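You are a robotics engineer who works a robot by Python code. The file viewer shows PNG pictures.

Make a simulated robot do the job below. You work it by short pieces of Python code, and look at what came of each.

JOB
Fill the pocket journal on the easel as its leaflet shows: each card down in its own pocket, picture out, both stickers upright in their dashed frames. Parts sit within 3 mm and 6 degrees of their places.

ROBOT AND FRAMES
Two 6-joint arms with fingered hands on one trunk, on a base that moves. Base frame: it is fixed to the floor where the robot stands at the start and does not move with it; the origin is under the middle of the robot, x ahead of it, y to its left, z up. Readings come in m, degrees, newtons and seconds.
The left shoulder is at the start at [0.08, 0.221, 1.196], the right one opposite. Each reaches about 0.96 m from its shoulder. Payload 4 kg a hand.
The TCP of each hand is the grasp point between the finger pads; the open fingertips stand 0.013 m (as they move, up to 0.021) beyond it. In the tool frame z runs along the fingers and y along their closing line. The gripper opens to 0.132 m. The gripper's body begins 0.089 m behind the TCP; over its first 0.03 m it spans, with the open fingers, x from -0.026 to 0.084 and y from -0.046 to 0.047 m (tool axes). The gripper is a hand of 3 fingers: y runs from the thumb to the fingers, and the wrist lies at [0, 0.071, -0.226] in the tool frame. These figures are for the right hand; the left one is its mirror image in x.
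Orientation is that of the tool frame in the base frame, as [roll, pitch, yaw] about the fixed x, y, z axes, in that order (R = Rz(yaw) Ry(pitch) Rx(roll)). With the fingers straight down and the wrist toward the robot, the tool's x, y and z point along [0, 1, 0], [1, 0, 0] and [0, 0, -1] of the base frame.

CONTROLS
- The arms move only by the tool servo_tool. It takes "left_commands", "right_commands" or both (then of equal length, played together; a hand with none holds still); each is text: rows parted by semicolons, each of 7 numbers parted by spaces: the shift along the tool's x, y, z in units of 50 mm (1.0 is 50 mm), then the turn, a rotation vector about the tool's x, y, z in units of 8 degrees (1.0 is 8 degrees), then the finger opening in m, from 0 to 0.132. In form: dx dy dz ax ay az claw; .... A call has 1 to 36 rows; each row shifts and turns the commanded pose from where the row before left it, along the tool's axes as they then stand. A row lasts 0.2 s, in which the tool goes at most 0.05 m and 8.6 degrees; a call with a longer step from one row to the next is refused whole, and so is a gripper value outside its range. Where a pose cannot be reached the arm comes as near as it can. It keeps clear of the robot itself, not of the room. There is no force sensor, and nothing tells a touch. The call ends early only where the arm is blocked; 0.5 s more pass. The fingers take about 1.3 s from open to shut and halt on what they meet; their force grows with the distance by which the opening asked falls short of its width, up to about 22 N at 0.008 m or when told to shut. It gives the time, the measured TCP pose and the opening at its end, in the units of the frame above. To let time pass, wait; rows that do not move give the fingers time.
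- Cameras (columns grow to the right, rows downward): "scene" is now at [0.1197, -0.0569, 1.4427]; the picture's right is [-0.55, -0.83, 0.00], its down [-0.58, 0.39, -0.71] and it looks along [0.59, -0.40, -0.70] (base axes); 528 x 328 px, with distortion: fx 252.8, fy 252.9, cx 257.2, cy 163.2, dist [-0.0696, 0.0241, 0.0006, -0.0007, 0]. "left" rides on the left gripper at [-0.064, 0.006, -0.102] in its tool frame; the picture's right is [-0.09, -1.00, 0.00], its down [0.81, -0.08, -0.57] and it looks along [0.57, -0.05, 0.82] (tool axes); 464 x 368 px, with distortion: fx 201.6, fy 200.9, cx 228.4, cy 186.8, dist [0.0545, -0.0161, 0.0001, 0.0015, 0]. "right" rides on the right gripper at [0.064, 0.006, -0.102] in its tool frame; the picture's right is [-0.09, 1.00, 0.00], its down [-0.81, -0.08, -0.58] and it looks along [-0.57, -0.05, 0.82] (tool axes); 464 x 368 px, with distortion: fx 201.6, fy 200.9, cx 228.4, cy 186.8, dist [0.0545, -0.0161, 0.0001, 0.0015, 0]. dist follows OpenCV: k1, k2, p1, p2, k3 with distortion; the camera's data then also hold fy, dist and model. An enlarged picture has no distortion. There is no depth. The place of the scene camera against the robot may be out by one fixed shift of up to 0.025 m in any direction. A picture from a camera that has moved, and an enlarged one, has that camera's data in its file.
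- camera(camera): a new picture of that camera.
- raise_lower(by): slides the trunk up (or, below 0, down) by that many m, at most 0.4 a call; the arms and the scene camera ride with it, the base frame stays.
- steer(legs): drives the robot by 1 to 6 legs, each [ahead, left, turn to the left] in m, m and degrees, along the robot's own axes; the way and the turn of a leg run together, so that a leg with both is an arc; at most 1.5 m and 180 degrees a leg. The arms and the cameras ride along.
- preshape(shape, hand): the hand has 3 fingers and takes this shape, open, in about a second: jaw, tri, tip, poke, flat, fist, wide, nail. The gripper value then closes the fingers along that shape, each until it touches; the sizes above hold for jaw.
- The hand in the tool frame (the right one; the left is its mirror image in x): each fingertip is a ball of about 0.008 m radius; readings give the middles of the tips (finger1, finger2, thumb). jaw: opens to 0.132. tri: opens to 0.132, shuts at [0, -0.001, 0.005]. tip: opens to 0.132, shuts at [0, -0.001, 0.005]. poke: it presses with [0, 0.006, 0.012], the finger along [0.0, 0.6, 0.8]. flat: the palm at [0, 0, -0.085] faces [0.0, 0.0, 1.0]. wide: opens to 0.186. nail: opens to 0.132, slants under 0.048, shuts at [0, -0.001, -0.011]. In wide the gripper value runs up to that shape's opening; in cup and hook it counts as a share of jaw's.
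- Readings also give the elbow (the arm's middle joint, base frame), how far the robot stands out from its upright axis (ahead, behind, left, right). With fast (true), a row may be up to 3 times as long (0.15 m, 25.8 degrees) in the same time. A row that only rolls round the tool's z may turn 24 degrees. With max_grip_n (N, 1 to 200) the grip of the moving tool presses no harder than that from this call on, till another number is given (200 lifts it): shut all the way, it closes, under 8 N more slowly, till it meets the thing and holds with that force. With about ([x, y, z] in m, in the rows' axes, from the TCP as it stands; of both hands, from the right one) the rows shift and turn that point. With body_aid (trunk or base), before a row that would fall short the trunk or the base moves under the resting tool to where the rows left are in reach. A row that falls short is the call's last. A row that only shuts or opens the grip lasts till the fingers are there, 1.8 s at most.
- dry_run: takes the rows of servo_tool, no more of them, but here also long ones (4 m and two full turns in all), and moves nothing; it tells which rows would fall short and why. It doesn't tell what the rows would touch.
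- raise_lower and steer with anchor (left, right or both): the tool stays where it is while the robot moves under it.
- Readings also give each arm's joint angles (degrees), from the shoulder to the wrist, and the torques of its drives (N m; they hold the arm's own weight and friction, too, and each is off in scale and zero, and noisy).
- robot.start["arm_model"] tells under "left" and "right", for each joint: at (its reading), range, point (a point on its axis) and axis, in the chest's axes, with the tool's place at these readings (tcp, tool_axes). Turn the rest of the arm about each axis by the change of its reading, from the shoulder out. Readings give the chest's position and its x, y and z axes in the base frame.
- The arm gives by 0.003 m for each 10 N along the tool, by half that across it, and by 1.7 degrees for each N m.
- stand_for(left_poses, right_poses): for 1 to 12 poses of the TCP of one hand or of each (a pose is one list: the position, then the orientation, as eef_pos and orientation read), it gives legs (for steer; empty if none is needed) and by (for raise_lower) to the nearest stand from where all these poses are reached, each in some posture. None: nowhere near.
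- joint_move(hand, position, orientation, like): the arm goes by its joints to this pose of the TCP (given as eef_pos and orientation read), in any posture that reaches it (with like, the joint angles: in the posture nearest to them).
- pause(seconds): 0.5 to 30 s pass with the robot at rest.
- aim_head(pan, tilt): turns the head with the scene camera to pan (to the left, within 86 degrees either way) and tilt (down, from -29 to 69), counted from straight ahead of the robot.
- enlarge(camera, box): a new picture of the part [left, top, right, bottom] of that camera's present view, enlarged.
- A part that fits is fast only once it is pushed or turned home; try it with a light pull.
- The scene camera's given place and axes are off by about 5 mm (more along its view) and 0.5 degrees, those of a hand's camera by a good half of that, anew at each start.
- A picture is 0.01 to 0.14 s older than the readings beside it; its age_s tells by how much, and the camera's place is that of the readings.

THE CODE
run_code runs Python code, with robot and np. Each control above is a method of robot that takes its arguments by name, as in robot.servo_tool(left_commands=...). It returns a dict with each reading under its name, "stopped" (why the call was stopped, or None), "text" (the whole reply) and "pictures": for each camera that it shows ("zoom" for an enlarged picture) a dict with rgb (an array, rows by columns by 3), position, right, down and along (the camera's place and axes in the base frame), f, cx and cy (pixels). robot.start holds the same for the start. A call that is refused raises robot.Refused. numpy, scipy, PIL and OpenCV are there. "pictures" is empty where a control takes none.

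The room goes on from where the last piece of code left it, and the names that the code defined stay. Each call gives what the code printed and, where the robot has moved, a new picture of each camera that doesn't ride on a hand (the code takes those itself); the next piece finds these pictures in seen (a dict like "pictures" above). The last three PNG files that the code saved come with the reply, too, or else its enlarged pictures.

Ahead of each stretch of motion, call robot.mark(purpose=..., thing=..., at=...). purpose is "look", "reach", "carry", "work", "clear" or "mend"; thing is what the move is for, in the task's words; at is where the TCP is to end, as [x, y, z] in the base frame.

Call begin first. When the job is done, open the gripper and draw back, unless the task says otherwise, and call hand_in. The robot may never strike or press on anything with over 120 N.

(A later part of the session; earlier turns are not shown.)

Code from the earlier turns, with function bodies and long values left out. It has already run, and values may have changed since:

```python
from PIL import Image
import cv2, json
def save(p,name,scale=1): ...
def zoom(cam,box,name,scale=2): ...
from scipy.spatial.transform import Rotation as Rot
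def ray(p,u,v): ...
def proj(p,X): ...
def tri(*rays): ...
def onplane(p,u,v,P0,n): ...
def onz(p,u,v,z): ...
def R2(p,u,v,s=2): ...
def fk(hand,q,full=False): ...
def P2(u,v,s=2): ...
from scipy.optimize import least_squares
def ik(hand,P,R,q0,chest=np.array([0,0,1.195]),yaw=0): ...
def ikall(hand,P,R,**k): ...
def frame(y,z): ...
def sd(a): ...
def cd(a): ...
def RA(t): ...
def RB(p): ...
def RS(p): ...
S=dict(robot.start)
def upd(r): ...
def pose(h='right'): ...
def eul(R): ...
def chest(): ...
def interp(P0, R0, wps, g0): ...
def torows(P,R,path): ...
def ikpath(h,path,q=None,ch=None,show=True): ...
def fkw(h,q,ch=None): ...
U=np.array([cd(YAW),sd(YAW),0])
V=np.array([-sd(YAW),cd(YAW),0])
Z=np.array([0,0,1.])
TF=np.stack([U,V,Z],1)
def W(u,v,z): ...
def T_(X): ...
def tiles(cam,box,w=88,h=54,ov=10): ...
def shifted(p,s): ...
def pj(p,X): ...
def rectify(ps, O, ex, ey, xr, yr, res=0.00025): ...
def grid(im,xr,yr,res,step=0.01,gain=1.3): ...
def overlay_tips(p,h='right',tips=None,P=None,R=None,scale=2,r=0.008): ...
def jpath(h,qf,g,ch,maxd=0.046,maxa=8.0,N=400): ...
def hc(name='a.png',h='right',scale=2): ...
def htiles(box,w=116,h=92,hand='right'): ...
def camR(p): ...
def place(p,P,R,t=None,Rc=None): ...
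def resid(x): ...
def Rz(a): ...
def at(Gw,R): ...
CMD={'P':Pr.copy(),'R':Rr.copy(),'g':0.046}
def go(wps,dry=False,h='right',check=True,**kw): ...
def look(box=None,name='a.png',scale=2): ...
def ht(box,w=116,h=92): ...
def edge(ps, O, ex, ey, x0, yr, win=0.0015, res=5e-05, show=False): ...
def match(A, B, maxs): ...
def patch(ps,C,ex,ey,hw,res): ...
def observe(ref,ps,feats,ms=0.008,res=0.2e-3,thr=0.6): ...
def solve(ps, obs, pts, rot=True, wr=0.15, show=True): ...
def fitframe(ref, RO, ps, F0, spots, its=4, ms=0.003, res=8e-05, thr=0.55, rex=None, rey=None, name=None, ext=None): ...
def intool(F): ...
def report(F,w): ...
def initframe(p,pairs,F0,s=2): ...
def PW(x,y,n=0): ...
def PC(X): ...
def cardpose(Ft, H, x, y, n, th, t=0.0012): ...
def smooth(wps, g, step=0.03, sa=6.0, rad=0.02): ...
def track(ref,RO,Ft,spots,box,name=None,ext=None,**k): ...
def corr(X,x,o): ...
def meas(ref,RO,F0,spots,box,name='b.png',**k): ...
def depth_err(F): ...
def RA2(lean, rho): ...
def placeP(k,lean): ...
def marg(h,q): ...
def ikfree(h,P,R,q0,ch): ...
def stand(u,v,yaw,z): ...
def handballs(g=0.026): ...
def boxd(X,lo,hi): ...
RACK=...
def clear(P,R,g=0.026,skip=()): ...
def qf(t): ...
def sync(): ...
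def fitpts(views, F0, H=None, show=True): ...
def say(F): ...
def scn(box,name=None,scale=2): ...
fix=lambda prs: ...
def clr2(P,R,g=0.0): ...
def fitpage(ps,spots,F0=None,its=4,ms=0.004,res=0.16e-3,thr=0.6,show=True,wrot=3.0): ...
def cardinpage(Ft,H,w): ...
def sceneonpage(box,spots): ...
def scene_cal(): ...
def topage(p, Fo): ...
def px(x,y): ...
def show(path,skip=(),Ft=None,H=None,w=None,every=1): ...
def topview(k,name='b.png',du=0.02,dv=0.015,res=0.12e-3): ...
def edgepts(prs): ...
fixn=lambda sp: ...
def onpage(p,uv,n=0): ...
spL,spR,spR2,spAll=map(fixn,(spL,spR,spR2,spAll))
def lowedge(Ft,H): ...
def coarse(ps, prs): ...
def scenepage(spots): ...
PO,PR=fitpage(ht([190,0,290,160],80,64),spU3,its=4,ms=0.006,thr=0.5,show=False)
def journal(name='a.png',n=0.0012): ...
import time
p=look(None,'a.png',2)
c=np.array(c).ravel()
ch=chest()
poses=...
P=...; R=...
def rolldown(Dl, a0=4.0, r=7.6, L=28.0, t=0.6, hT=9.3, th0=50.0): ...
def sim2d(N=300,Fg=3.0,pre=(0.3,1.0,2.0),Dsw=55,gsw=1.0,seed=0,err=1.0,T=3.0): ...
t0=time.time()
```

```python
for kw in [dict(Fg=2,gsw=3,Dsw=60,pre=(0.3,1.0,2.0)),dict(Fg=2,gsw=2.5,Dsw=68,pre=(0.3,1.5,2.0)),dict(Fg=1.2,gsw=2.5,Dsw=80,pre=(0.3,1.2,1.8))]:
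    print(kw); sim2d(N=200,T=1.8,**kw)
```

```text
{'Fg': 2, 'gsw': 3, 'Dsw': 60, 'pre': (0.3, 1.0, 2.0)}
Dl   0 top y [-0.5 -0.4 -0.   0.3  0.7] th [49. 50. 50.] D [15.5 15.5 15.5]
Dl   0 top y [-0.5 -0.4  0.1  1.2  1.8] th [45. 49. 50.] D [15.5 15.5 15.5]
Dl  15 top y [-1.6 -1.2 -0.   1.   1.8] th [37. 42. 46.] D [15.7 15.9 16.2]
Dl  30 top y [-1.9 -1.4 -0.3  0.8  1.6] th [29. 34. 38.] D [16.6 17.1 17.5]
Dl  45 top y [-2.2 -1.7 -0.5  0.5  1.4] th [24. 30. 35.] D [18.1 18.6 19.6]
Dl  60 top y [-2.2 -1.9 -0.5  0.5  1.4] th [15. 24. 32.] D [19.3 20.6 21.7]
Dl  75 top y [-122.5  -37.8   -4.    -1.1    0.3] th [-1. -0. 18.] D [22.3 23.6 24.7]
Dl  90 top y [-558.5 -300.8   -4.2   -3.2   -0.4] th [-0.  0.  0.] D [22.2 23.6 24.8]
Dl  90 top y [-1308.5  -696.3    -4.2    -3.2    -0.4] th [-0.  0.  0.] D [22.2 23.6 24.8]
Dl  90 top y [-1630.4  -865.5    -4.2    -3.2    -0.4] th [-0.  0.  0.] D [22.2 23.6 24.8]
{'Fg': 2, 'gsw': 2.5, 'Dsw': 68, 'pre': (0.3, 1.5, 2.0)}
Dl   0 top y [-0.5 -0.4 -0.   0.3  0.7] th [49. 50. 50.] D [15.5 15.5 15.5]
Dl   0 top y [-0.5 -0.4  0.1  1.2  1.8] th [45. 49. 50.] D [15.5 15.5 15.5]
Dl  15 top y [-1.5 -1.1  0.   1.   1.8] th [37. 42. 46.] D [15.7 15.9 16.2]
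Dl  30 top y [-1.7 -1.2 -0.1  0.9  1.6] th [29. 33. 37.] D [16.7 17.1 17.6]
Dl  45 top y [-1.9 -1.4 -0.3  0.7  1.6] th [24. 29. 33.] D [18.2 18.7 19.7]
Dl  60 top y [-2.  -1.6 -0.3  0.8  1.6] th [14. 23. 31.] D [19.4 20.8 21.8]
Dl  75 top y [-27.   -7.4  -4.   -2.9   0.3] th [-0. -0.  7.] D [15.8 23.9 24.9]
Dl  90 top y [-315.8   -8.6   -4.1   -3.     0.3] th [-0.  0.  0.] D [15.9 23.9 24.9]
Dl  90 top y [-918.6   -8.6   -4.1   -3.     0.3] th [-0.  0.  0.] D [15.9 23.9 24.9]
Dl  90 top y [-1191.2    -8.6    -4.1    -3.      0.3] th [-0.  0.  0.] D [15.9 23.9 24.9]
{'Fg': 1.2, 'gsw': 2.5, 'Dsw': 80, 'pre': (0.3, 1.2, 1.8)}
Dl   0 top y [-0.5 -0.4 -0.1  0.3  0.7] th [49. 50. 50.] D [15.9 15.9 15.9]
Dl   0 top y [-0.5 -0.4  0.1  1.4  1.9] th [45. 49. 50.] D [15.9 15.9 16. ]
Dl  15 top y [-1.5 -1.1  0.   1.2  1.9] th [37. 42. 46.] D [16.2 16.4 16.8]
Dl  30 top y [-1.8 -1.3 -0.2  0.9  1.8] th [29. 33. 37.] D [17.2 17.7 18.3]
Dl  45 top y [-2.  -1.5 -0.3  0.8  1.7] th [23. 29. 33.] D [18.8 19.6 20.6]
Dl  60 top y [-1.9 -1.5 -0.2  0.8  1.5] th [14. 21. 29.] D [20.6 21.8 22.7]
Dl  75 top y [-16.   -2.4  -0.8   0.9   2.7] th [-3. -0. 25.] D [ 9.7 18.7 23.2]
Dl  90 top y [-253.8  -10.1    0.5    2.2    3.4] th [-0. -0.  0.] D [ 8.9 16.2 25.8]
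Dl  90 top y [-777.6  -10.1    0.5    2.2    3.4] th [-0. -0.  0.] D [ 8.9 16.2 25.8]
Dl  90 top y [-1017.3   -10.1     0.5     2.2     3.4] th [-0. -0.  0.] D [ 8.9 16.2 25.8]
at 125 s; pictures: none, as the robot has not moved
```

```python
def sim2(cfgs,N=60,seed=0,err=0.6,T=1.6,verbose=False):
    # cfg: Fg,Dsw,Dcmd(abs centre distance),dpsi(extra pitch at the end),pre(end preload)
    M=len(cfgs); rg=np.random.default_rng(seed); rep=lambda a:np.tile(a,M); col=lambda k:np.repeat([c[k] for c in cfgs],N).astype(float)
    muf=rep(rg.uniform(0.8,1.6,N)); mup=rep(rg.uniform(0.3,1.0,N)); en=rep(rg.uniform(-err,err,N)); ea=rep(rg.uniform(-0.5,0.5,N)); eg=rep(rg.uniform(-0.5,0.5,N)); kh=rep(rg.uniform(1.5,3.3,N)); kc=rep(rg.uniform(2,4,N))
    Fg,Dsw,Dcm,dps,pre,pre2=[col(k) for k in range(6)]; NN=N*M
    Ds=np.linspace(0,90,46); K=[rolldown(x,hT=8.3) for x in Ds]; C=np.array([(k['F']+k['T'])/2 for k in K]); PS=np.array([k['psi'] for k in K])
    r=8.0;L=28;t=0.6;m=2e-6;I=m*L*L/12; mh=2e-5;kp=8;kg=2.75; dt=1.2e-4
    th=np.full(NN,np.radians(50)); X=np.array([-14*np.cos(th),14*np.sin(th)+0.3+1.5+en])-ea*np.array([np.cos(th),-np.sin(th)]); Vv=np.zeros((2,NN)); w=np.zeros(NN)
    H=np.tile(C[0][:,None],(1,NN)); H[1]+=1.5+en; Hv=np.zeros((2,NN)); Dg=16.6-2*Fg/kc; Dv=np.zeros(NN); ft=np.zeros((6,NN)); ps0=np.radians(PS[0]); yflat=np.full(NN,np.nan)
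    for i in range(int((T+0.6)/dt)):
        tt=i*dt; Dl=np.clip((tt-0.3)/T,0,1)*90; ps=np.radians(np.interp(Dl,Ds,PS)-dps*np.interp(Dl,[50,75,90],[0,1,0.5])); wh=(ps-ps0)/dt; ps0=ps
        pl=np.interp(Dl,[0,30],[0.3,0.5])+(pre-0.5)*np.interp(Dl,[30,55],[0,1])+(pre2-pre)*np.interp(Dl,[55,75],[0,1])
        Hc=np.array([np.interp(Dl,Ds,C[:,0])+0*en,np.interp(Dl,Ds,C[:,1])+en-pl+1.8*max(0,1-tt/0.25)])
        Dc=np.where(Dl>=Dsw,Dcm+eg,0)
        yv=np.array([np.cos(ps),np.sin(ps)]); e=np.array([np.cos(th),-np.sin(th)]); mm=np.array([np.sin(th),np.cos(th)])
        Fo=np.array([[-0.866],[-0.5]])*m*9810*0.5*np.ones(NN); Mo=np.zeros(NN); Fh=kh*(Hc-H)-0.014*Hv; Fd=-np.clip(kg*(Dg-Dc),-8,Fg)-0.03*Dv; fns=[]
        for j,sg in enumerate((1,-1)):
            B=H+sg*yv*Dg/2; s=np.clip(((B-X)*e).sum(0),-14,14); Q=X+s*e; dv=Q-B; dist=np.linalg.norm(dv,axis=0); nn=dv/dist; pen=r+t/2-dist; tn=np.array([-nn[1],nn[0]])
            arm=Q-X; vq=Vv+w*np.array([arm[1],-arm[0]]); ab=Q-H; vb=Hv+sg*yv*Dv/2+wh*np.array([-ab[1],ab[0]]); vr=vq-vb
            fn=np.where(pen>0,np.maximum(kc*pen-0.002*(vr*nn).sum(0),0),0); vt=(vr*tn).sum(0); ft[j]=np.clip(ft[j]-kc*vt*dt,-muf*fn,muf*fn); f=fn*nn+np.clip(ft[j]-0.002*vt,-muf*fn,muf*fn)*tn
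            Fo=Fo+f; Mo+=arm[1]*f[0]-arm[0]*f[1]; Fh=Fh-f; Fd=Fd-sg*(f*yv).sum(0)/2; fns.append(fn)
            fp=kc*np.maximum(r-B[1],0)*(0.5 if j==0 else 1); vy=Hv[0]+sg*yv[0]*Dv/2+wh*H[1]; ft[4+j]=np.clip(ft[4+j]-kc*vy*dt,-muf*fp,muf*fp)
            if j==1: Fh[1]+=fp; Fh[0]+=ft[4+j]; Fd=Fd+sg*(ft[4+j]*yv[0]+fp*yv[1])/2
        for j,sg in enumerate((1,-1)):
            arm=sg*14*e; Q=X+arm; vq=Vv+w*np.array([arm[1],-arm[0]]); pen=t/2-Q[1]; fn=np.where(pen>0,np.maximum(kp*pen-0.002*vq[1],0),0)
            ft[2+j]=np.clip(ft[2+j]-kp*vq[0]*dt,-mup*fn,mup*fn); f=np.array([np.clip(ft[2+j]-0.002*vq[0],-mup*fn,mup*fn),fn]); Fo=Fo+f; Mo+=arm[1]*f[0]-arm[0]*f[1]
        Vv=Vv+Fo/m*dt; w=w+Mo/I*dt; X=X+Vv*dt; th=th+w*dt; Hv=Hv+Fh/mh*dt; H=H+Hv*dt; Dv=Dv+Fd/mh*dt; Dg=Dg+Dv*dt
        k=np.isnan(yflat)&(th<0.02); yflat[k]=(X[0]+14)[k]
    top=(X[0]+14*np.cos(th)).reshape(M,N); th=np.degrees(th).reshape(M,N); yflat=yflat.reshape(M,N)
    for c,a,b,yf in zip(cfgs,top,th,yflat):
        ok=(b<3)&(a>-12); print(c,'stuck up %d fell %d'%((b>=3).sum(),(a<=-12).sum()),'end',np.percentile(a[ok],[0,10,50,90,100]).round(1) if ok.any() else '','first flat',np.nanpercentile(yf,[10,50,90]).round(1))
cf=[(Fg,Dsw,Dc,dp,p1,p2) for Fg in(1.5,3) for Dsw,Dc in((45,19.0),(55,20.5),(62,22.0)) for dp in(0,5) for p1,p2 in((1.0,1.5),(2.0,3.0))]
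t0=time.time(); sim2(cf,N=50); print(time.time()-t0)
```

```text
(1.5, 45, 19.0, 0, 1.0, 1.5) stuck up 0 fell 0 end [-2.8 -2.4 -1.8 -0.8 -0.2] first flat [-0.4 -0.1  0.4]
(1.5, 45, 19.0, 0, 2.0, 3.0) stuck up 2 fell 0 end [-1.9 -1.4 -0.2  0.5  0.7] first flat [-0.1  0.3  1. ]
(1.5, 45, 19.0, 5, 1.0, 1.5) stuck up 0 fell 0 end [-3.7 -3.2 -2.4 -1.9 -0.8] first flat [-0.7 -0.4  0.2]
(1.5, 45, 19.0, 5, 2.0, 3.0) stuck up 0 fell 0 end [-2.7 -2.4 -1.2 -0.5 -0.1] first flat [-0.3  0.   0.7]
(1.5, 55, 20.5, 0, 1.0, 1.5) stuck up 0 fell 0 end [-3.  -2.8 -2.2 -0.3  0.1] first flat [-0.4 -0.1  0.3]
(1.5, 55, 20.5, 0, 2.0, 3.0) stuck up 1 fell 0 end [-2.1 -1.4 -0.3  0.6  0.7] first flat [-0.1  0.3  1.1]
(1.5, 55, 20.5, 5, 1.0, 1.5) stuck up 0 fell 0 end [-4.3 -3.8 -2.9 -1.9 -0.5] first flat [-0.7 -0.4  0.2]
(1.5, 55, 20.5, 5, 2.0, 3.0) stuck up 0 fell 0 end [-3.  -2.5 -1.5 -0.   0.2] first flat [-0.3  0.   0.7]
(1.5, 62, 22.0, 0, 1.0, 1.5) stuck up 0 fell 0 end [-3.3 -3.2 -2.5 -1.9 -0.6] first flat [-1.  -0.3  0.4]
(1.5, 62, 22.0, 0, 2.0, 3.0) stuck up 0 fell 0 end [-2.3 -1.3 -0.7  0.4  1. ] first flat [-0.1  0.4  1.2]
(1.5, 62, 22.0, 5, 1.0, 1.5) stuck up 0 fell 0 end [-5.1 -4.7 -3.4 -2.9 -2.5] first flat [-1.3 -0.1  1. ]
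(1.5, 62, 22.0, 5, 2.0, 3.0) stuck up 0 fell 0 end [-3.2 -2.8 -1.9 -1.2  0.4] first flat [-0.2  0.8  1.4]
(3, 45, 19.0, 0, 1.0, 1.5) stuck up 9 fell 0 end [-2.3 -2.  -1.4 -0.1  0.3] first flat [-0.5 -0.1  0.7]
(3, 45, 19.0, 0, 2.0, 3.0) stuck up 10 fell 0 end [-1.9 -1.2 -0.2  0.6  1.1] first flat [-0.2  0.2  1.1]
(3, 45, 19.0, 5, 1.0, 1.5) stuck up 2 fell 0 end [-3.5 -2.4 -1.5 -0.5 -0.2] first flat [-0.9 -0.5  0.4]
(3, 45, 19.0, 5, 2.0, 3.0) stuck up 2 fell 0 end [-2.1 -1.8 -0.9 -0.   0.3] first flat [-0.5 -0.1  0.7]
(3, 55, 20.5, 0, 1.0, 1.5) stuck up 0 fell 0 end [-2.7 -2.5 -1.9 -0.4  0.2] first flat [-0.6  0.   0.7]
(3, 55, 20.5, 0, 2.0, 3.0) stuck up 0 fell 0 end [-2.  -1.3 -0.1  0.9  1.2] first flat [-0.   0.6  1.4]
(3, 55, 20.5, 5, 1.0, 1.5) stuck up 0 fell 0 end [-4.4 -3.9 -2.6 -1.  -0.1] first flat [-0.9 -0.2  0.3]
(3, 55, 20.5, 5, 2.0, 3.0) stuck up 0 fell 0 end [-2.5 -2.4 -1.2 -0.1  0.4] first flat [-0.4  0.3  1.3]
(3, 62, 22.0, 0, 1.0, 1.5) stuck up 0 fell 0 end [-3.3 -3.  -2.4 -1.8 -1.5] first flat [-1.3  0.4  2.1]
(3, 62, 22.0, 0, 2.0, 3.0) stuck up 0 fell 0 end [-2.1 -1.7 -1.  -0.3  1.3] first flat [-0.4  2.   2.5]
(3, 62, 22.0, 5, 1.0, 1.5) stuck up 0 fell 0 end [-5.2 -4.8 -3.4 -2.8 -2.5] first flat [0.  1.  1.6]
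(3, 62, 22.0, 5, 2.0, 3.0) stuck up 0 fell 0 end [-2.8 -2.7 -1.9 -1.2 -0.8] first flat [0.7 1.2 1.7]
36.727038621902466
at 125 s; pictures: none, as the robot has not moved
```

```python
Fo=scenepage(spL+spR); print(T_(Fo[0]),T_(PO))
TS=[scn([114,270,170,305])]
xr=(-0.09,0.09);yr=(-0.03,0.04)
Image.fromarray(grid(rectify(TS,W(0.412,-0.348,0.8625),-V,U,xr,yr,0.15e-3),xr,yr,0.15e-3,0.01,1.0)).save('a.png')
```

```text
[ 0.4644 -0.5203  0.8628] [ 0.462  -0.5183  0.8624]
at 125 s; pictures: a.png
```

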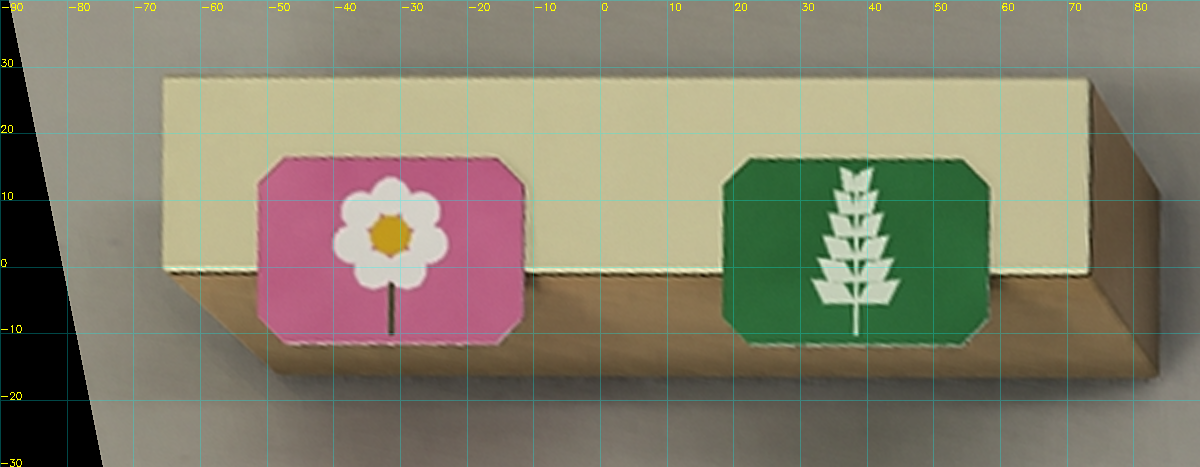

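```python
ZS=0.8625
SK={}
for k,xc in(('pink',-0.0315),('green',0.0385)):
    O_=W(0.412,-0.348,ZS)
    xl=edge(TS,O_,-V,U,xc-0.02,(-0.005,0.011)); xr_=edge(TS,O_,-V,U,xc+0.02,(0.002,0.011))
    yt=edge(TS,O_,U,-V,0.0165,(xc-0.014,xc+0.014)); yb=edge(TS,O_,U,-V,-0.0113,(xc-0.014,xc+0.014),show=True)
    print(k,np.array([xl,xr_,xr_-xl,yt,yb,yt-yb])*1000)
    SK[k]=O_-V*(xl+xr_)/2+U*(yt-0.014); print(T_(SK[k]))
ch=chest(); q0=np.array(S['right_joint angles'])
PITCH=18
Rg=TF@RS(-PITCH)
def graspP(Oc,dep=0.0017):
    # TCP so that the shut thumb lies dep inside the near edge, under the sticker
    Tc=Oc+U*(-0.014+dep)-Z*0.0076
    return Tc-Rg@np.array([0,-0.0085,0.004])
Oc=SK['pink']+W(-0.0024,0.002,0)-W(0,0,0); Pg=graspP(Oc); print(T_(Pg))
for p in(12,15,18,22):
    R_=TF@RS(-p); P_=Oc+U*(-0.014+0.0017)-Z*0.0076-R_@np.array([0,-0.0085,0.004]); C,r=handballs(0.008); X=T_(P_+C@R_.T)
    seg=np.linspace(X[1],X[2],20); print(p,'table gap',(boxd(seg,[0.366,-1.3,0.78],[0.8,0.2,0.824])-np.linspace(0.009,0.011,20)).min()*1000)
Ppre=Pg-Rg[:,2]*0.04
q1,e=ik('right',Ppre,Rg,[-57,19,0,62,-35,-76,87],**ch); print(q1.round(0),e)
def qf(t,b2=10,b4=8):
    s=t; q=q0+(q1-q0)*s; q[1]+=b2*np.sin(np.pi*t); q[3]+=b4*np.sin(np.pi*t); return q
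for t in np.linspace(0,1,16):
    P,R,pts=fkw('right',qf(t,0,0),ch); print(round(t,2),T_(P).round(3),T_(R[:,2]).round(2),clear(P,R,0.008),'elbow',T_(pts[3]).round(2))
```

```text
[(np.float64(-11.7), np.float64(12.0)), (np.float64(-11.1), np.float64(5.3))]
pink [-51.409  -11.2695  40.1395  16.5266 -11.6873  28.2139]
[ 0.4145 -0.3167  0.8625]
[(np.float64(-12.05), np.float64(6.8)), (np.float64(-11.45), np.float64(10.8))]
green [ 18.3664  58.358   39.9916  16.2444 -11.4281  27.6725]
[ 0.4142 -0.3864  0.8625]
[ 0.3986 -0.3147  0.8642]
12 table gap 2.3480882093522353
15 table gap 4.583587721869042
18 table gap 6.706785303251577
22 table gap 9.490607191349014
[-61.  17.   0.  69. -32. -83.  86.] 3.095455372556863e-08
0.0 [ 0.548 -0.743  1.086] [-0.18  0.43 -0.88] ('page', 37.0, 0) elbow [ 0.26 -0.81  1.08]
0.07 [ 0.554 -0.684  1.077] [-0.21  0.55 -0.81] ('page', 27.6, 0) elbow [ 0.26 -0.8   1.08]
0.13 [ 0.559 -0.626  1.068] [-0.2   0.65 -0.73] ('page', 18.6, 0) elbow [ 0.26 -0.78  1.08]
0.2 [ 0.565 -0.571  1.056] [-0.15  0.73 -0.67] ('page', 9.4, 0) elbow [ 0.25 -0.77  1.08]
0.27 [ 0.57  -0.52   1.042] [-0.07  0.77 -0.63] ('page', -2.5, 0) elbow [ 0.25 -0.75  1.08]
0.33 [ 0.572 -0.473  1.025] [ 0.03  0.8  -0.61] ('page', 1.7, 2) elbow [ 0.24 -0.74  1.08]
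0.4 [ 0.571 -0.431  1.005] [ 0.15  0.79 -0.6 ] ('page', -14.7, 3) elbow [ 0.24 -0.72  1.08]
0.47 [ 0.566 -0.396  0.984] [ 0.27  0.75 -0.6 ] ('page', -4.5, 12) elbow [ 0.23 -0.71  1.08]
0.53 [ 0.557 -0.367  0.963] [ 0.4   0.69 -0.61] ('page', 28.2, 13) elbow [ 0.22 -0.7   1.08]
0.6 [ 0.543 -0.345  0.944] [ 0.52  0.61 -0.6 ] ('gray', 30.3, 1) elbow [ 0.21 -0.69  1.08]
0.67 [ 0.524 -0.328  0.927] [ 0.63  0.51 -0.58] ('gray', 18.9, 1) elbow [ 0.2  -0.68  1.08]
0.73 [ 0.501 -0.317  0.913] [ 0.73  0.4  -0.55] ('block', 29.6, 2) elbow [ 0.18 -0.67  1.08]
0.8 [ 0.472 -0.31   0.901] [ 0.81  0.3  -0.5 ] ('block', 12.5, 2) elbow [ 0.17 -0.66  1.08]
0.87 [ 0.439 -0.308  0.892] [ 0.88  0.19 -0.44] ('block', 3.0, 1) elbow [ 0.15 -0.66  1.08]
0.93 [ 0.401 -0.31   0.884] [ 0.92  0.09 -0.37] ('block', 0.3, 0) elbow [ 0.14 -0.65  1.08]
1.0 [ 0.361 -0.315  0.877] [ 0.95  0.   -0.31] ('block', 26.5, 0) elbow [ 0.13 -0.65  1.08]
at 125 s; pictures: none, as the robot has not moved
```

```python
best=[]
for b2 in(-10,-5,0,5,10):
    for b4 in(10,15,20,25,30):
        def qf(t): q=q0+(q1-q0)*t; q[1]+=b2*np.sin(np.pi*t); q[3]+=b4*np.sin(np.pi*t); return q
        Ps=[fkw('right',qf(t),ch) for t in np.linspace(0.08,0.93,24)]
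        best.append((min(clear(P,R,0.008)[1] for P,R,_ in Ps),round(sum(np.linalg.norm(a[0]-b[0]) for a,b in zip(Ps,Ps[1:])),3),b2,b4))
print(sorted(best,reverse=True)[:14])
b2,b4=-3,22
def qf(t): q=q0+(q1-q0)*t; q[1]+=b2*np.sin(np.pi*t); q[3]+=b4*np.sin(np.pi*t); return q
path=[(P,R,0.008) for P,R,g,t in jpath('right',qf,0.008,ch,maxd=0.044,maxa=8.2)]
print(len(path)); show(path,every=2)
if len(path)<=36: go(path,dry=True)
```

```text
[(60.7, np.float64(0.825), 10, 30), (52.8, np.float64(0.794), 10, 25), (50.0, np.float64(0.749), 5, 30), (45.1, np.float64(0.764), 10, 20), (42.3, np.float64(0.718), 5, 25), (39.7, np.float64(0.676), 0, 30), (37.5, np.float64(0.735), 10, 15), (34.7, np.float64(0.687), 5, 20), (32.2, np.float64(0.644), 0, 25), (30.0, np.float64(0.706), 10, 10), (29.8, np.float64(0.606), -5, 30), (27.3, np.float64(0.659), 5, 15), (24.9, np.float64(0.615), 0, 20), (22.7, np.float64(0.575), -5, 25)]
22
[ 0.549 -0.705  1.092] ('page', 43.0, 0)  [  25.   17.  119.   24. -104. -154.]
[ 0.551 -0.632  1.106] ('page', 56.7, 0)  [  18.   16.  120.   19. -102. -133.]
[ 0.553 -0.564  1.121] ('page', 70.3, 0)  [  10.   16.  121.   14. -100. -111.]
[ 0.555 -0.502  1.132] ('page', 80.6, 0)  [  2.  15. 121.   9. -98. -90.]
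[ 0.557 -0.449  1.136] ('page', 79.0, 2)  [ -5.  15. 120.   4. -96. -69.]
[ 0.556 -0.402  1.129] ('page', 74.5, 2)  [-13.  14. 117.  -1. -94. -47.]
[ 0.549 -0.362  1.108] ('page', 92.8, 2)  [-21.  14. 112.  -6. -93. -25.]
[ 0.533 -0.328  1.07 ] ('page', 125.5, 12)  [-29.  14. 106. -12. -90.  -2.]
[ 0.499 -0.303  1.015] ('gray', 109.3, 2)  [-38.  15.  97. -17. -88.  24.]
[ 0.446 -0.295  0.95 ] ('block', 52.2, 2)  [-48.  16.  85. -24. -86.  51.]
[ 0.382 -0.307  0.893] ('block', 13.4, 0)  [-58.  17.  73. -30. -83.  78.]
rows 22 max dq 13.8 end [-61.  17.  69. -32. -83.  86.] J6 range -104.0 -83.0 elbow max 121.0
every row is in reach
right fingertips at the last pose, as now bent (base frame): [[0.4, -0.264, 0.886], [0.403, -0.288, 0.886], [0.393, -0.277, 0.862]]
at 125 s; pictures: scene
```

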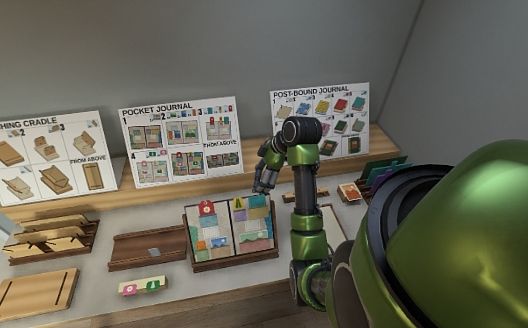

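```python
raw=jpath('right',qf,0.008,ch,maxd=0.036,maxa=7.5)
path=[(P-U*0.035*np.sin(np.pi*np.clip((t-0.45)/0.55,0,1)**1.6),R,0.008) for P,R,g,t in raw]
path=path[:-1]+[((path[-2][0]+2*path[-1][0])/3,Rot.from_matrix([path[-2][1],path[-1][1],path[-1][1]]).mean().as_matrix(),0.008),path[-1]]
print(len(path),min(clear(P,R,0.008)[1] for P,R,g in path),[clear(P,R,0.008)[1] for P,R,g in path[-7:]],max(np.linalg.norm(a[0]-b[0]) for a,b in zip(path,path[1:])))
d=robot.dry_run(right_commands=torows(CMD['P'],CMD['R'],path))['text']; print(d)
if d.startswith('every row'):
    robot.mark(purpose='reach',thing='pink flower sticker',at=Pg.tolist())
    go(path); 
    Pc,Rc=CMD['P'].copy(),CMD['R'].copy(); sync(); print('sync',(T_(CMD['P']-Pc)*1000).round(1),np.degrees(T_(Rot.from_matrix(CMD['R']@Rc.T).as_rotvec())).round(2))
    look(None,'a.png',2)
```

```text
26 21.4 [86.2, 65.8, 43.8, 27.6, 21.4, 24.3, 26.5] 0.03700508291213132
every row is in reach
right fingertips at the last pose, as now bent (base frame): [[0.4, -0.264, 0.886], [0.403, -0.288, 0.886], [0.393, -0.277, 0.862]]
rows 26 max dq 12.5 end [-61.  17.  69. -32. -83.  86.] J6 range -104.0 -83.0 elbow max 121.0
stopped None t 131.0 err mm (u,v,z) [ 3.   1.  -0.5] deg [-0.2 -0.1  0.1] grip 0.0081 [[0.0119, 0.0125, 0.0048], [-0.0117, 0.0121, 0.0052], [-0.0001, -0.0132, 0.0048]]
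sync [ 2.5  0.6 -1.1] [-0.21 -0.09  0.05]
at 131 s; pictures: scene, a.png
```

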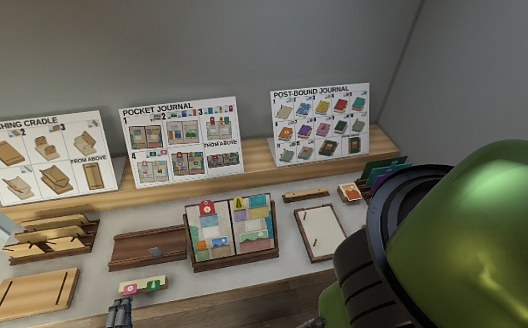

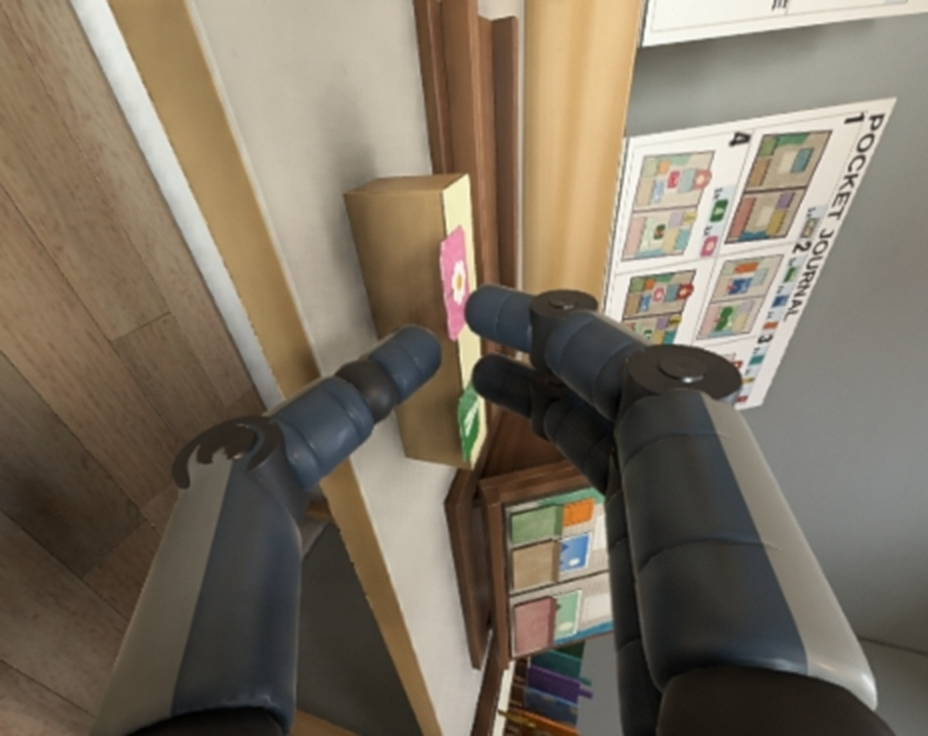

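```python
OCT=np.array([[-16,-14],[16,-14],[20,-10],[20,10],[16,14],[-16,14],[-20,10],[-20,-10]])/1000
def over(p,polys,name,s=2):
    im=cv2.resize(np.ascontiguousarray(p['rgb']),None,fx=s,fy=s,interpolation=cv2.INTER_CUBIC)
    for X in polys:
        for uv in (proj(p,np.array(X))+0.5)*s-0.5:
            u,v=int(round(uv[0])),int(round(uv[1])); cv2.line(im,(u-4,v),(u+4,v),(0,255,255),1); cv2.line(im,(u,v-4),(u,v+4),(0,255,255),1)
    Image.fromarray(im).save(name)
def octo(F,z=0): return F[0]+np.c_[OCT,np.full(8,z)]@F[1].T
RSK=np.array([-V,U,Z]).T
d0=W(-0.0024,0.002,0)-W(0,0,0)
BLK=[W(0.412+y,-0.348-x,z)+d0 for x in(-0.0656,0.0735) for y in(-0.0006,0.0285) for z in(0.862,0.824)]
pA=look([190,105,270,178],None); over(pA,[octo((SK['pink']+d0,RSK)),BLK],'a.png')
pB=look([160,80,260,160],None); over(pB,[octo((SK['pink']+d0,RSK)),BLK],'b.png')
pC=look([185,170,275,242],None); over(pC,[octo((SK['green']+d0,RSK)),BLK],'c.png')
```

```text
at 131 s; pictures: a.png, b.png, c.png
```

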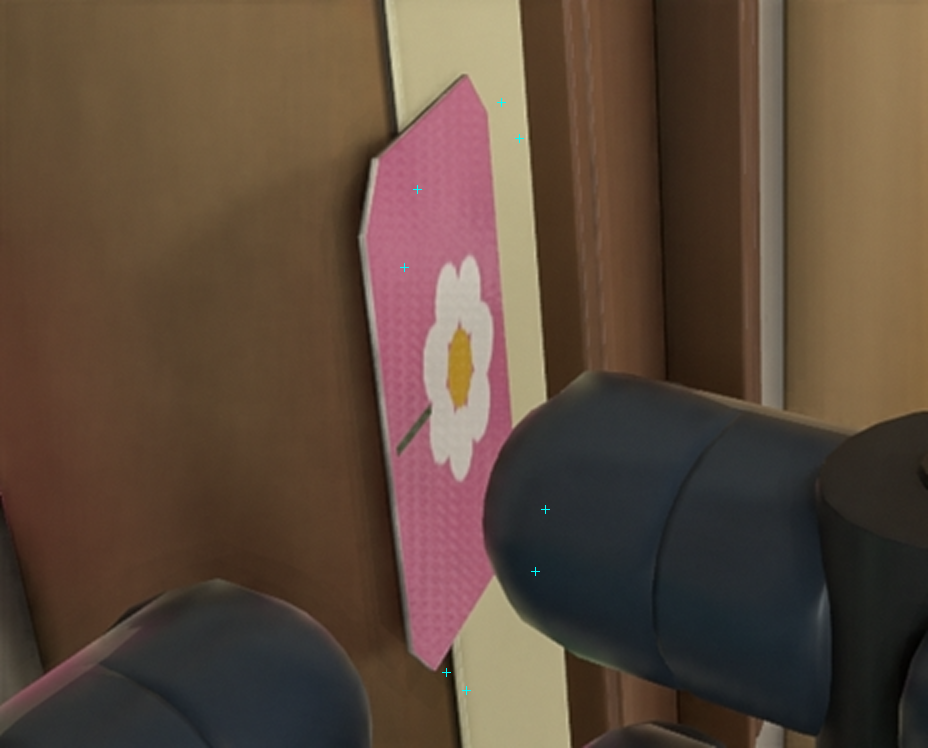

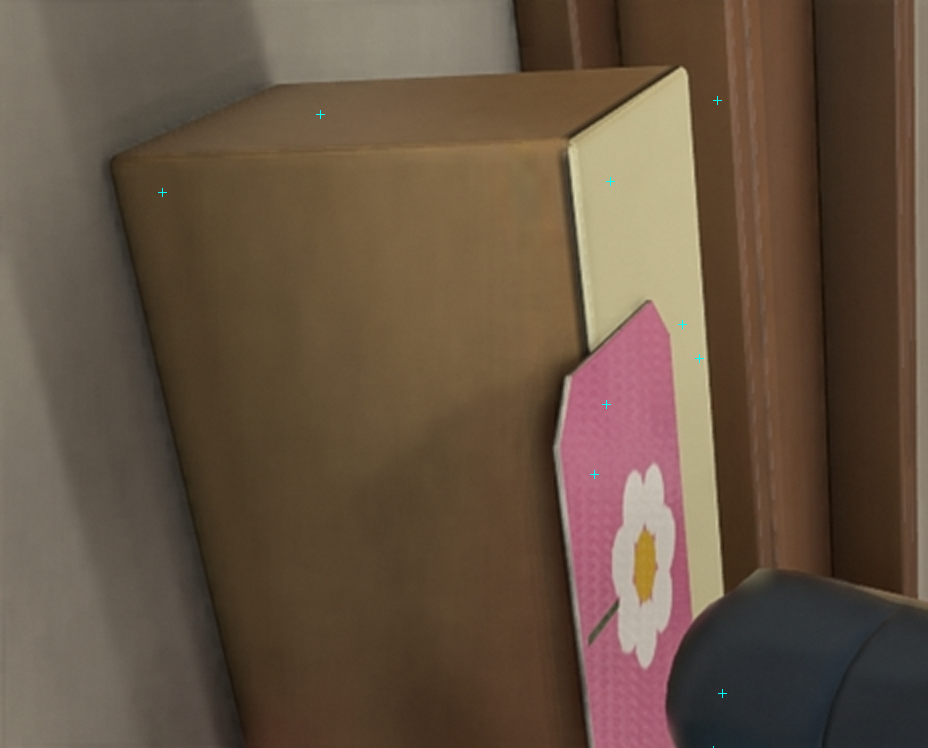

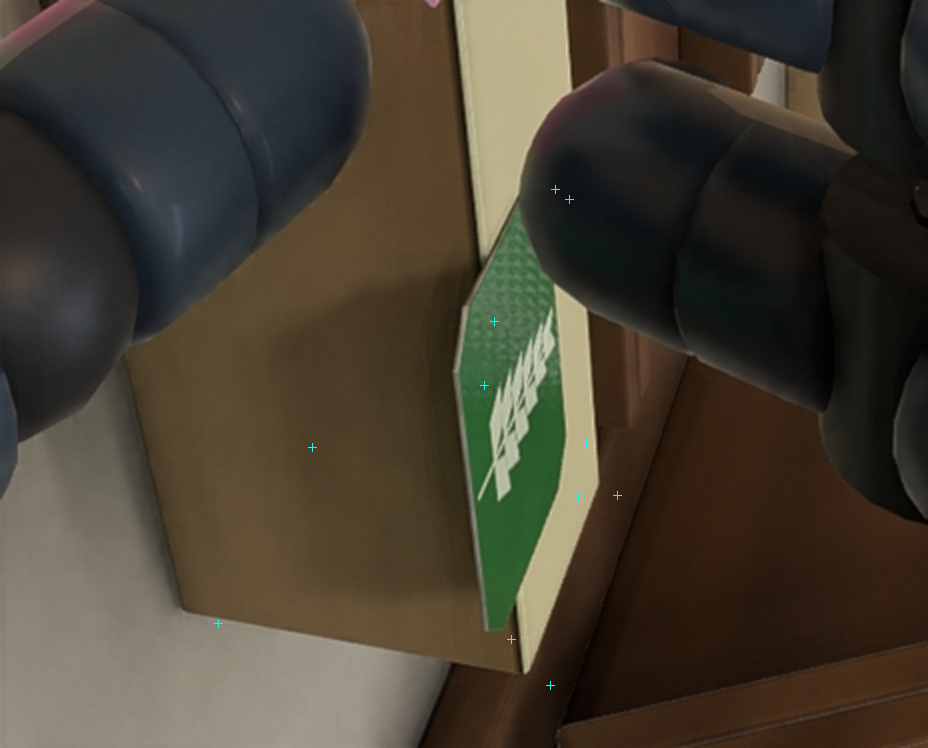

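```python
def fitrigid(obs,X0,wrot=0.5,show=True):
    # obs: [(picture, model point (base), pixel at 2x)] -> shift and turn about X0
    def f(x):
        Rn=Rot.from_rotvec(x[3:]).as_matrix(); out=[]
        for p,X,uv in obs:
            o,d=R2(p,*uv); out.append(np.cross(X0+x[:3]+Rn@(X-X0)-o,d)*1000)
        return np.r_[np.concatenate(out),x[3:]*wrot]
    s=least_squares(f,np.zeros(6),loss='soft_l1',f_scale=0.15,x_scale=[1e-3]*3+[1e-2]*3)
    if show: print('res',np.linalg.norm(s.fun[:-3].reshape(-1,3),axis=1).round(2),'shift',(T_(s.x[:3])*1000).round(2),'turn',np.degrees(T_(s.x[3:])).round(2))
    return s.x[:3],Rot.from_rotvec(s.x[3:]).as_matrix()
Op=octo((SK['pink']+d0,RSK)); Og=octo((SK['green']+d0,RSK))
obs=[(pA,Op[7],(377,157)),(pA,Op[0],(365,236)),(pA,Op[1],(414,652)),(pA,Op[2],(436,670)),(pA,Op[6],(467,75)),(pA,Op[5],(486,111)),
(pC,Og[7],(467,306)),(pC,Og[0],(458,371)),(pC,Og[1],(489,629)),(pC,Og[2],(504,629)),(pC,Og[3],(558,489)),(pC,Og[4],(566,437))]
X0=SK['pink']+d0
dt_,dR=fitrigid(obs,X0); fitrigid(obs[:6],X0,wrot=30)
mv=lambda X: X0+dt_+(np.array(X)-X0)@dR.T
print('pink',T_(mv(X0)),'green',T_(mv(SK['green']+d0)))
# block's front face from its corners
for p,uv,z in((pB,(571,143),None),(pC,(526,674),None)):
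    print(T_(onplane(p,*P2(*uv),mv(X0)-dR@Z*0.0004,dR@Z)))
for p,uv,v in((pB,(110,159),-0.0656),(pB,(566,143),-0.0656),(pC,(184,610),0.0735),(pC,(522,674),0.0735)):
    print('end face',T_(onplane(p,*P2(*uv),mv(W(0.412,-0.348-v,0.86)+d0),dR@V)))
over(pB,[mv(Op),mv(BLK)],'b.png')
print(S['chest position'],S['robot x, y, heading'])
z=scn([100,268,170,326],'a.png',2)
for k,(a,b) in dict(sp=(spL,0)).items():
    try: Fh=fitpage(ht([240,235,310,330]),spL,(PO,PR))
    except Exception as e: print(e)
```

```text
res [0.09 0.02 0.12 0.07 0.08 0.11 0.05 0.03 0.18 0.03 0.04 0.21] shift [-1.1   2.37 -2.09] turn [-0.35  0.1  -0.32]
res [0.1  0.06 0.05 0.07 0.15 0.05] shift [-1.54  2.56 -1.93] turn [-0.24  0.05 -0.08]
pink [ 0.411  -0.3123  0.8604] green [ 0.4104 -0.382   0.8608]
[ 0.4074 -0.2774  0.8598]
[ 0.406  -0.4148  0.8606]
end face [ 0.4112 -0.2783  0.8185]
end face [ 0.4108 -0.278   0.8581]
end face [ 0.4082 -0.4174  0.8206]
end face [ 0.4078 -0.4171  0.8595]
[0.0152, -0.6172, 1.4236] [0.0126, -0.621, 27.9]
page scores [0.35, 0.88, 0.11, 0.0, 0.08, 0.0, 0.15, 0.13, 0.86, 0.86, 0.85, 0.08] res [0.01 0.04 0.02 0.02] 
 origin [ 0.4598 -0.5179  0.8638] turn deg (page axes) [ 0.03 -0.3   0.12]
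at 131 s; pictures: b.png, a.png
```

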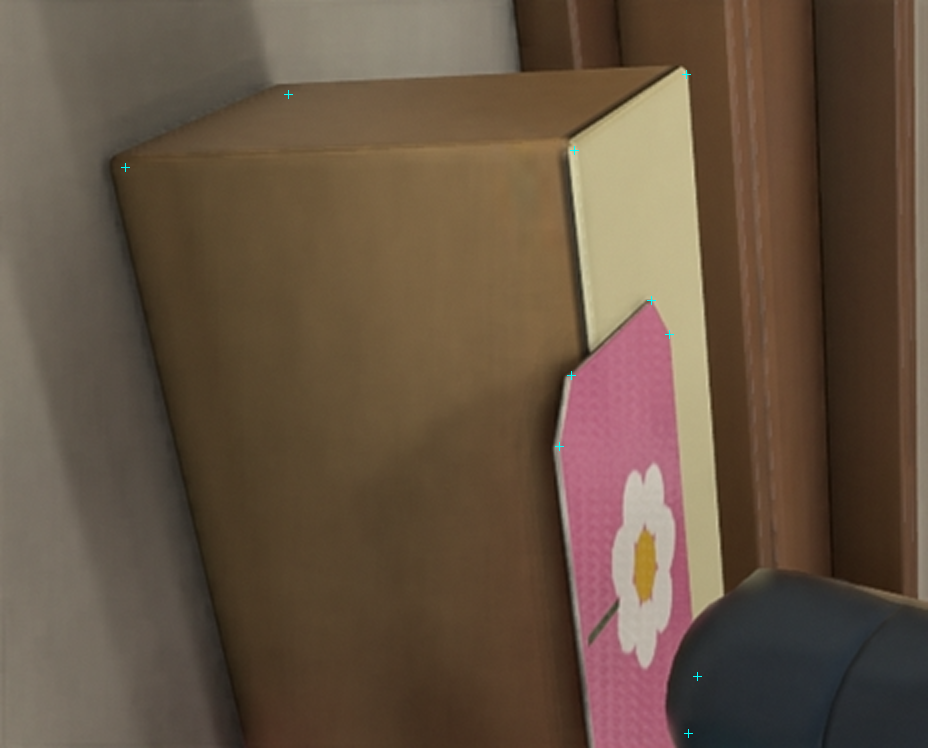

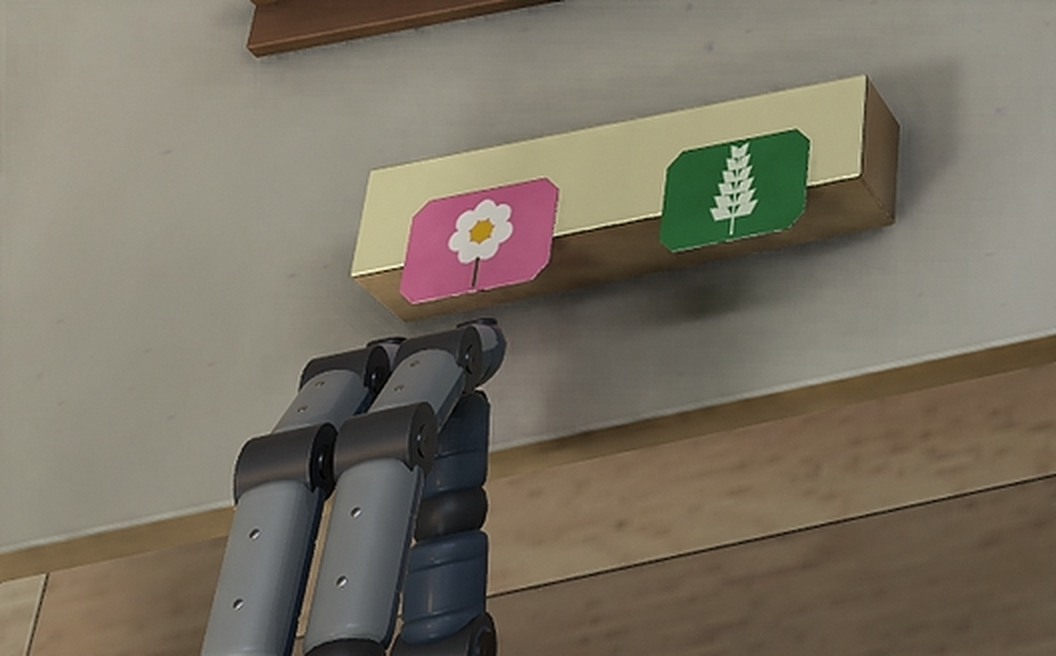

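```python
Oc=W(0.4108,-0.3122,0.8605); Rg=Rot.from_rotvec(Z*np.radians(-0.2)).as_matrix()@TF@RS(-PITCH)
Pg=graspP(Oc,0.0018); print(T_(Pg),T_(CMD['P']))
robot.mark(purpose='reach',thing='pink flower sticker',at=Pg.tolist())
go(smooth([(Pg-Rg[:,2]*0.005,Rg)],0.008,step=0.012))
def balls(p,name,extra=[],s=2,r=0.008):
    im=cv2.resize(np.ascontiguousarray(p['rgb']),None,fx=s,fy=s,interpolation=cv2.INTER_CUBIC)
    for t in S['right_fingertips']:
        C=CMD['P']+CMD['R']@np.array(t); d=C-p['position']; d/=np.linalg.norm(d); a=np.cross(d,p['right']); a/=np.linalg.norm(a); b=np.cross(d,a)
        X=np.array([C+r*(a*cd(x)+b*sd(x)) for x in range(0,360,10)])
        for uv in (proj(p,X)+0.5)*s-0.5: cv2.circle(im,(int(round(uv[0])),int(round(uv[1]))),1,(255,255,0),-1)
    for X in extra:
        for uv in (proj(p,np.array(X))+0.5)*s-0.5:
            u,v=int(round(uv[0])),int(round(uv[1])); cv2.line(im,(u-4,v),(u+4,v),(0,255,255),1); cv2.line(im,(u,v-4),(u,v+4),(0,255,255),1)
    Image.fromarray(im).save(name)
pA=look([180,118,284,202],None); balls(pA,'a.png',[octo((Oc,RSK))])
z=scn([112,272,156,302],'b.png',2)
```

```text
[ 0.3974 -0.3122  0.8622] [ 0.3631 -0.314   0.8755]
rows 4 max dq 1.4 end [-57.  18.  65. -32. -78.  85.] J6 range -82.0 -78.0 elbow max 68.0
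stopped None t 132.1 err mm (u,v,z) [-0.4 -0.9 -0.2] deg [ 0.2 -0.4 -0. ] grip 0.0081 [[0.0119, 0.0125, 0.0048], [-0.0117, 0.0121, 0.0052], [-0.0001, -0.0132, 0.0048]]
at 132 s; pictures: scene, a.png, b.png
```

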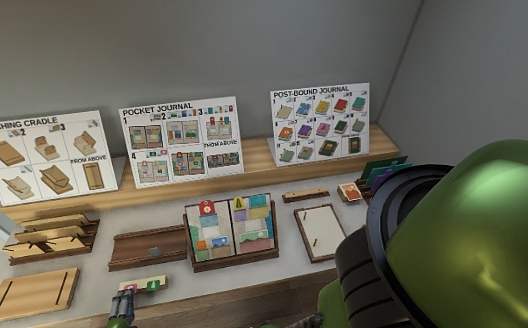

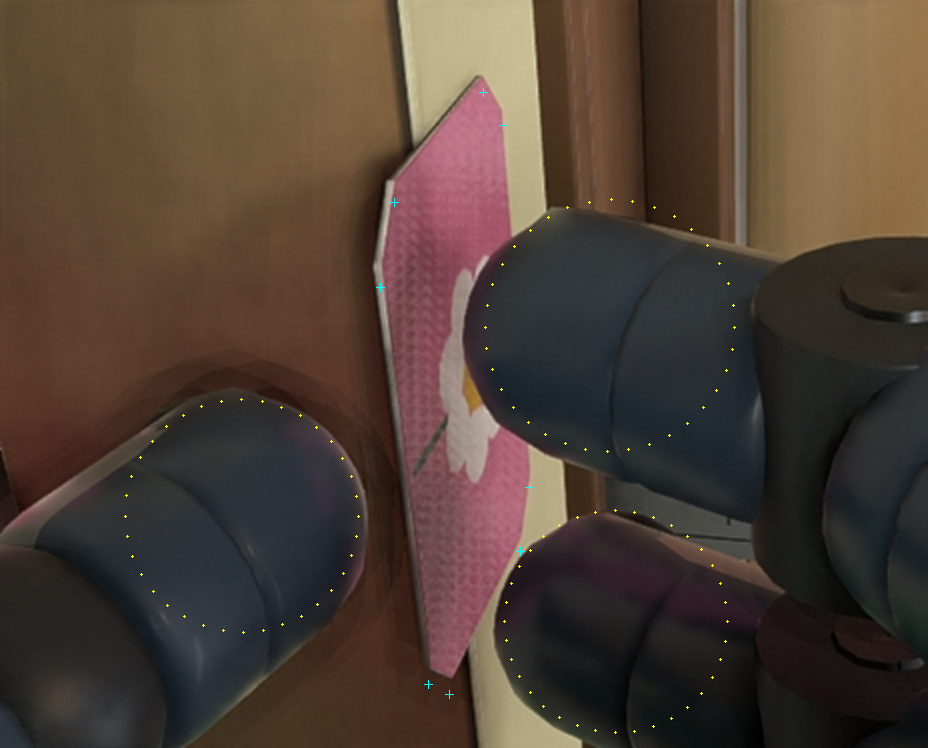

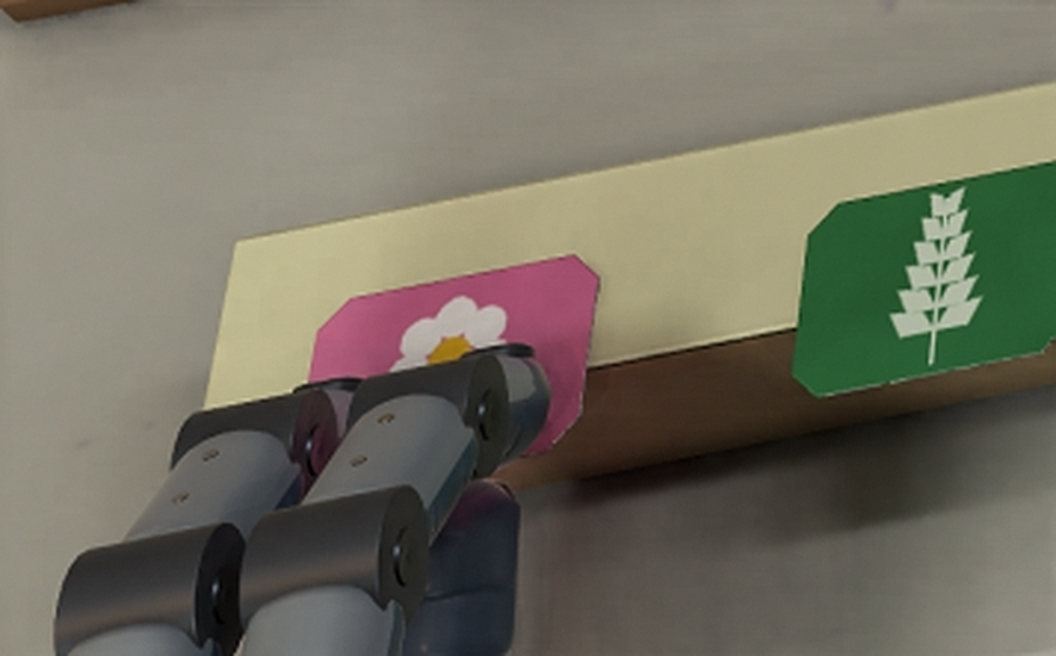

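```python
Op=octo((Oc,RSK))
obs=[(pA,Op[7],(392,181)),(pA,Op[0],(381,265)),(pA,Op[1],(431,670)),(pA,Op[2],(453,677)),(pA,Op[6],(482,76)),(pA,Op[5],(501,109))]
dt_,dR=fitrigid(obs,Oc,wrot=30)
Fs=(Oc+dt_,dR@RSK); Ft=intool(Fs); print('in tool',Ft[0]*1000,Ft[1].round(3))
Pg2=graspP(Fs[0],0.0018); print('to go',(T_(Pg2-CMD['P'])*1000).round(2))
```

```text
res [0.11 0.11 0.17 0.12 0.1  0.06] shift [ 0.72  1.01 -0.07] turn [-0.38  0.13 -0.1 ]
in tool [ 1.0582  2.6537 18.9616] [[-1.     0.002  0.007]
 [ 0.007  0.307  0.952]
 [-0.     0.952 -0.307]]
to go [ 5.48  1.   -1.62]
at 132 s; pictures: none, as the robot has not moved
```

```python
go([(Pg2,Rg,0.008,0.003)])
pA=look([180,118,284,202],None); balls(pA,'a.png',[octo(Fs)])
```

```text
rows 2 max dq 1.3 end [-56.  19.  64. -32. -78.  84.] J6 range -78.0 -78.0 elbow max 64.0
stopped None t 133.0 err mm (u,v,z) [-0.8 -0.7  0.7] deg [ 0.1 -0.2  0.1] grip 0.0081 [[0.0119, 0.0125, 0.0048], [-0.0117, 0.0121, 0.0052], [-0.0001, -0.0132, 0.0048]]
at 133 s; pictures: scene, a.png
```

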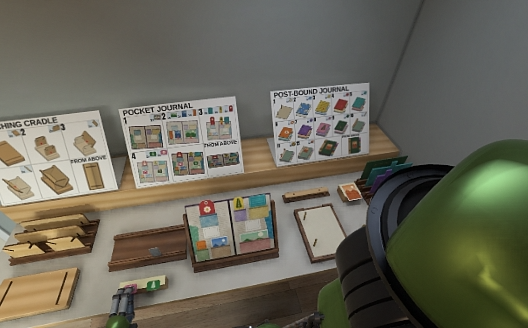

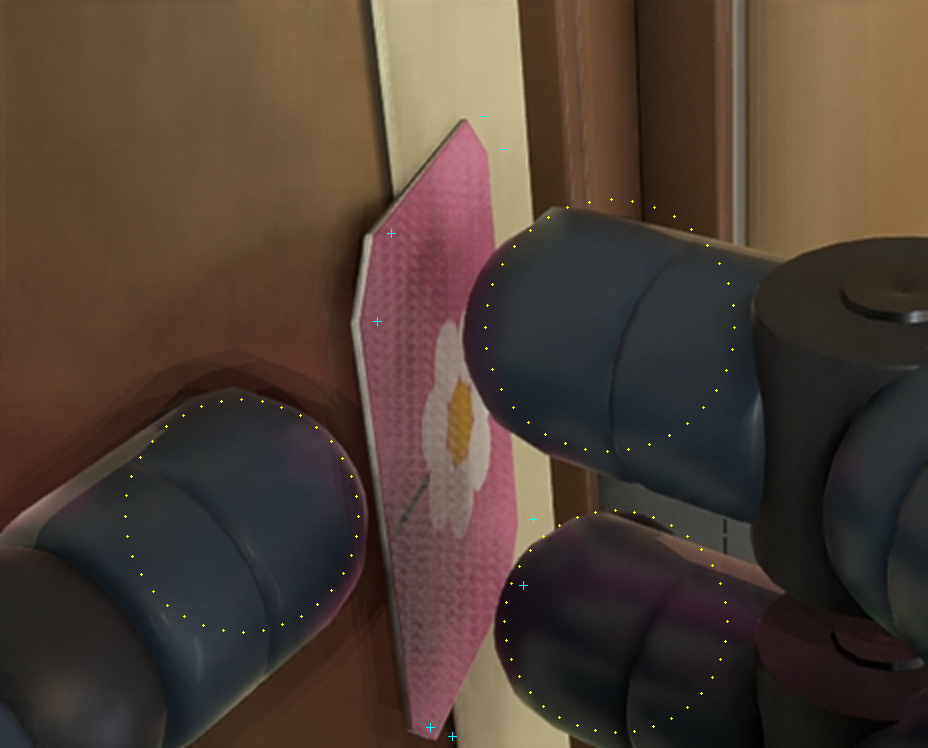

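```python
Op=octo(Fs)
obs=[(pA,Op[7],(372,235)),(pA,Op[0],(359,322)),(pA,Op[1],(413,731)),(pA,Op[2],(435,740)),(pA,Op[6],(466,120)),(pA,Op[5],(487,154))]
dt_,dR=fitrigid(obs,Fs[0],wrot=30)
Fs=(Fs[0]+dt_,dR@Fs[1]); Ft=intool(Fs); print('in tool',Ft[0]*1000,Ft[1].round(3))
for t in S['right_fingertips']: print('tip in sticker axes',(Fs[1].T@(CMD['P']+CMD['R']@np.array(t)-Fs[0])*1000).round(2))
Pg3=graspP(Fs[0],0.0018); print('to go',(T_(Pg3-CMD['P'])*1000).round(2))
```

```text
res [0.05 0.11 0.01 0.04 0.04 0.06] shift [-0.58 -0.05 -1.08] turn [ 0.01  0.04 -0.27]
in tool [-0.0139  1.2942 13.0341] [[-1.    -0.003  0.007]
 [ 0.005  0.306  0.952]
 [-0.005  0.952 -0.306]]
tip in sticker axes [-11.81  -4.45  13.27]
tip in sticker axes [11.78 -4.11 12.61]
tip in sticker axes [  0.05 -12.28 -11.28]
to go [-0.58 -0.05 -1.08]
at 133 s; pictures: none, as the robot has not moved
```

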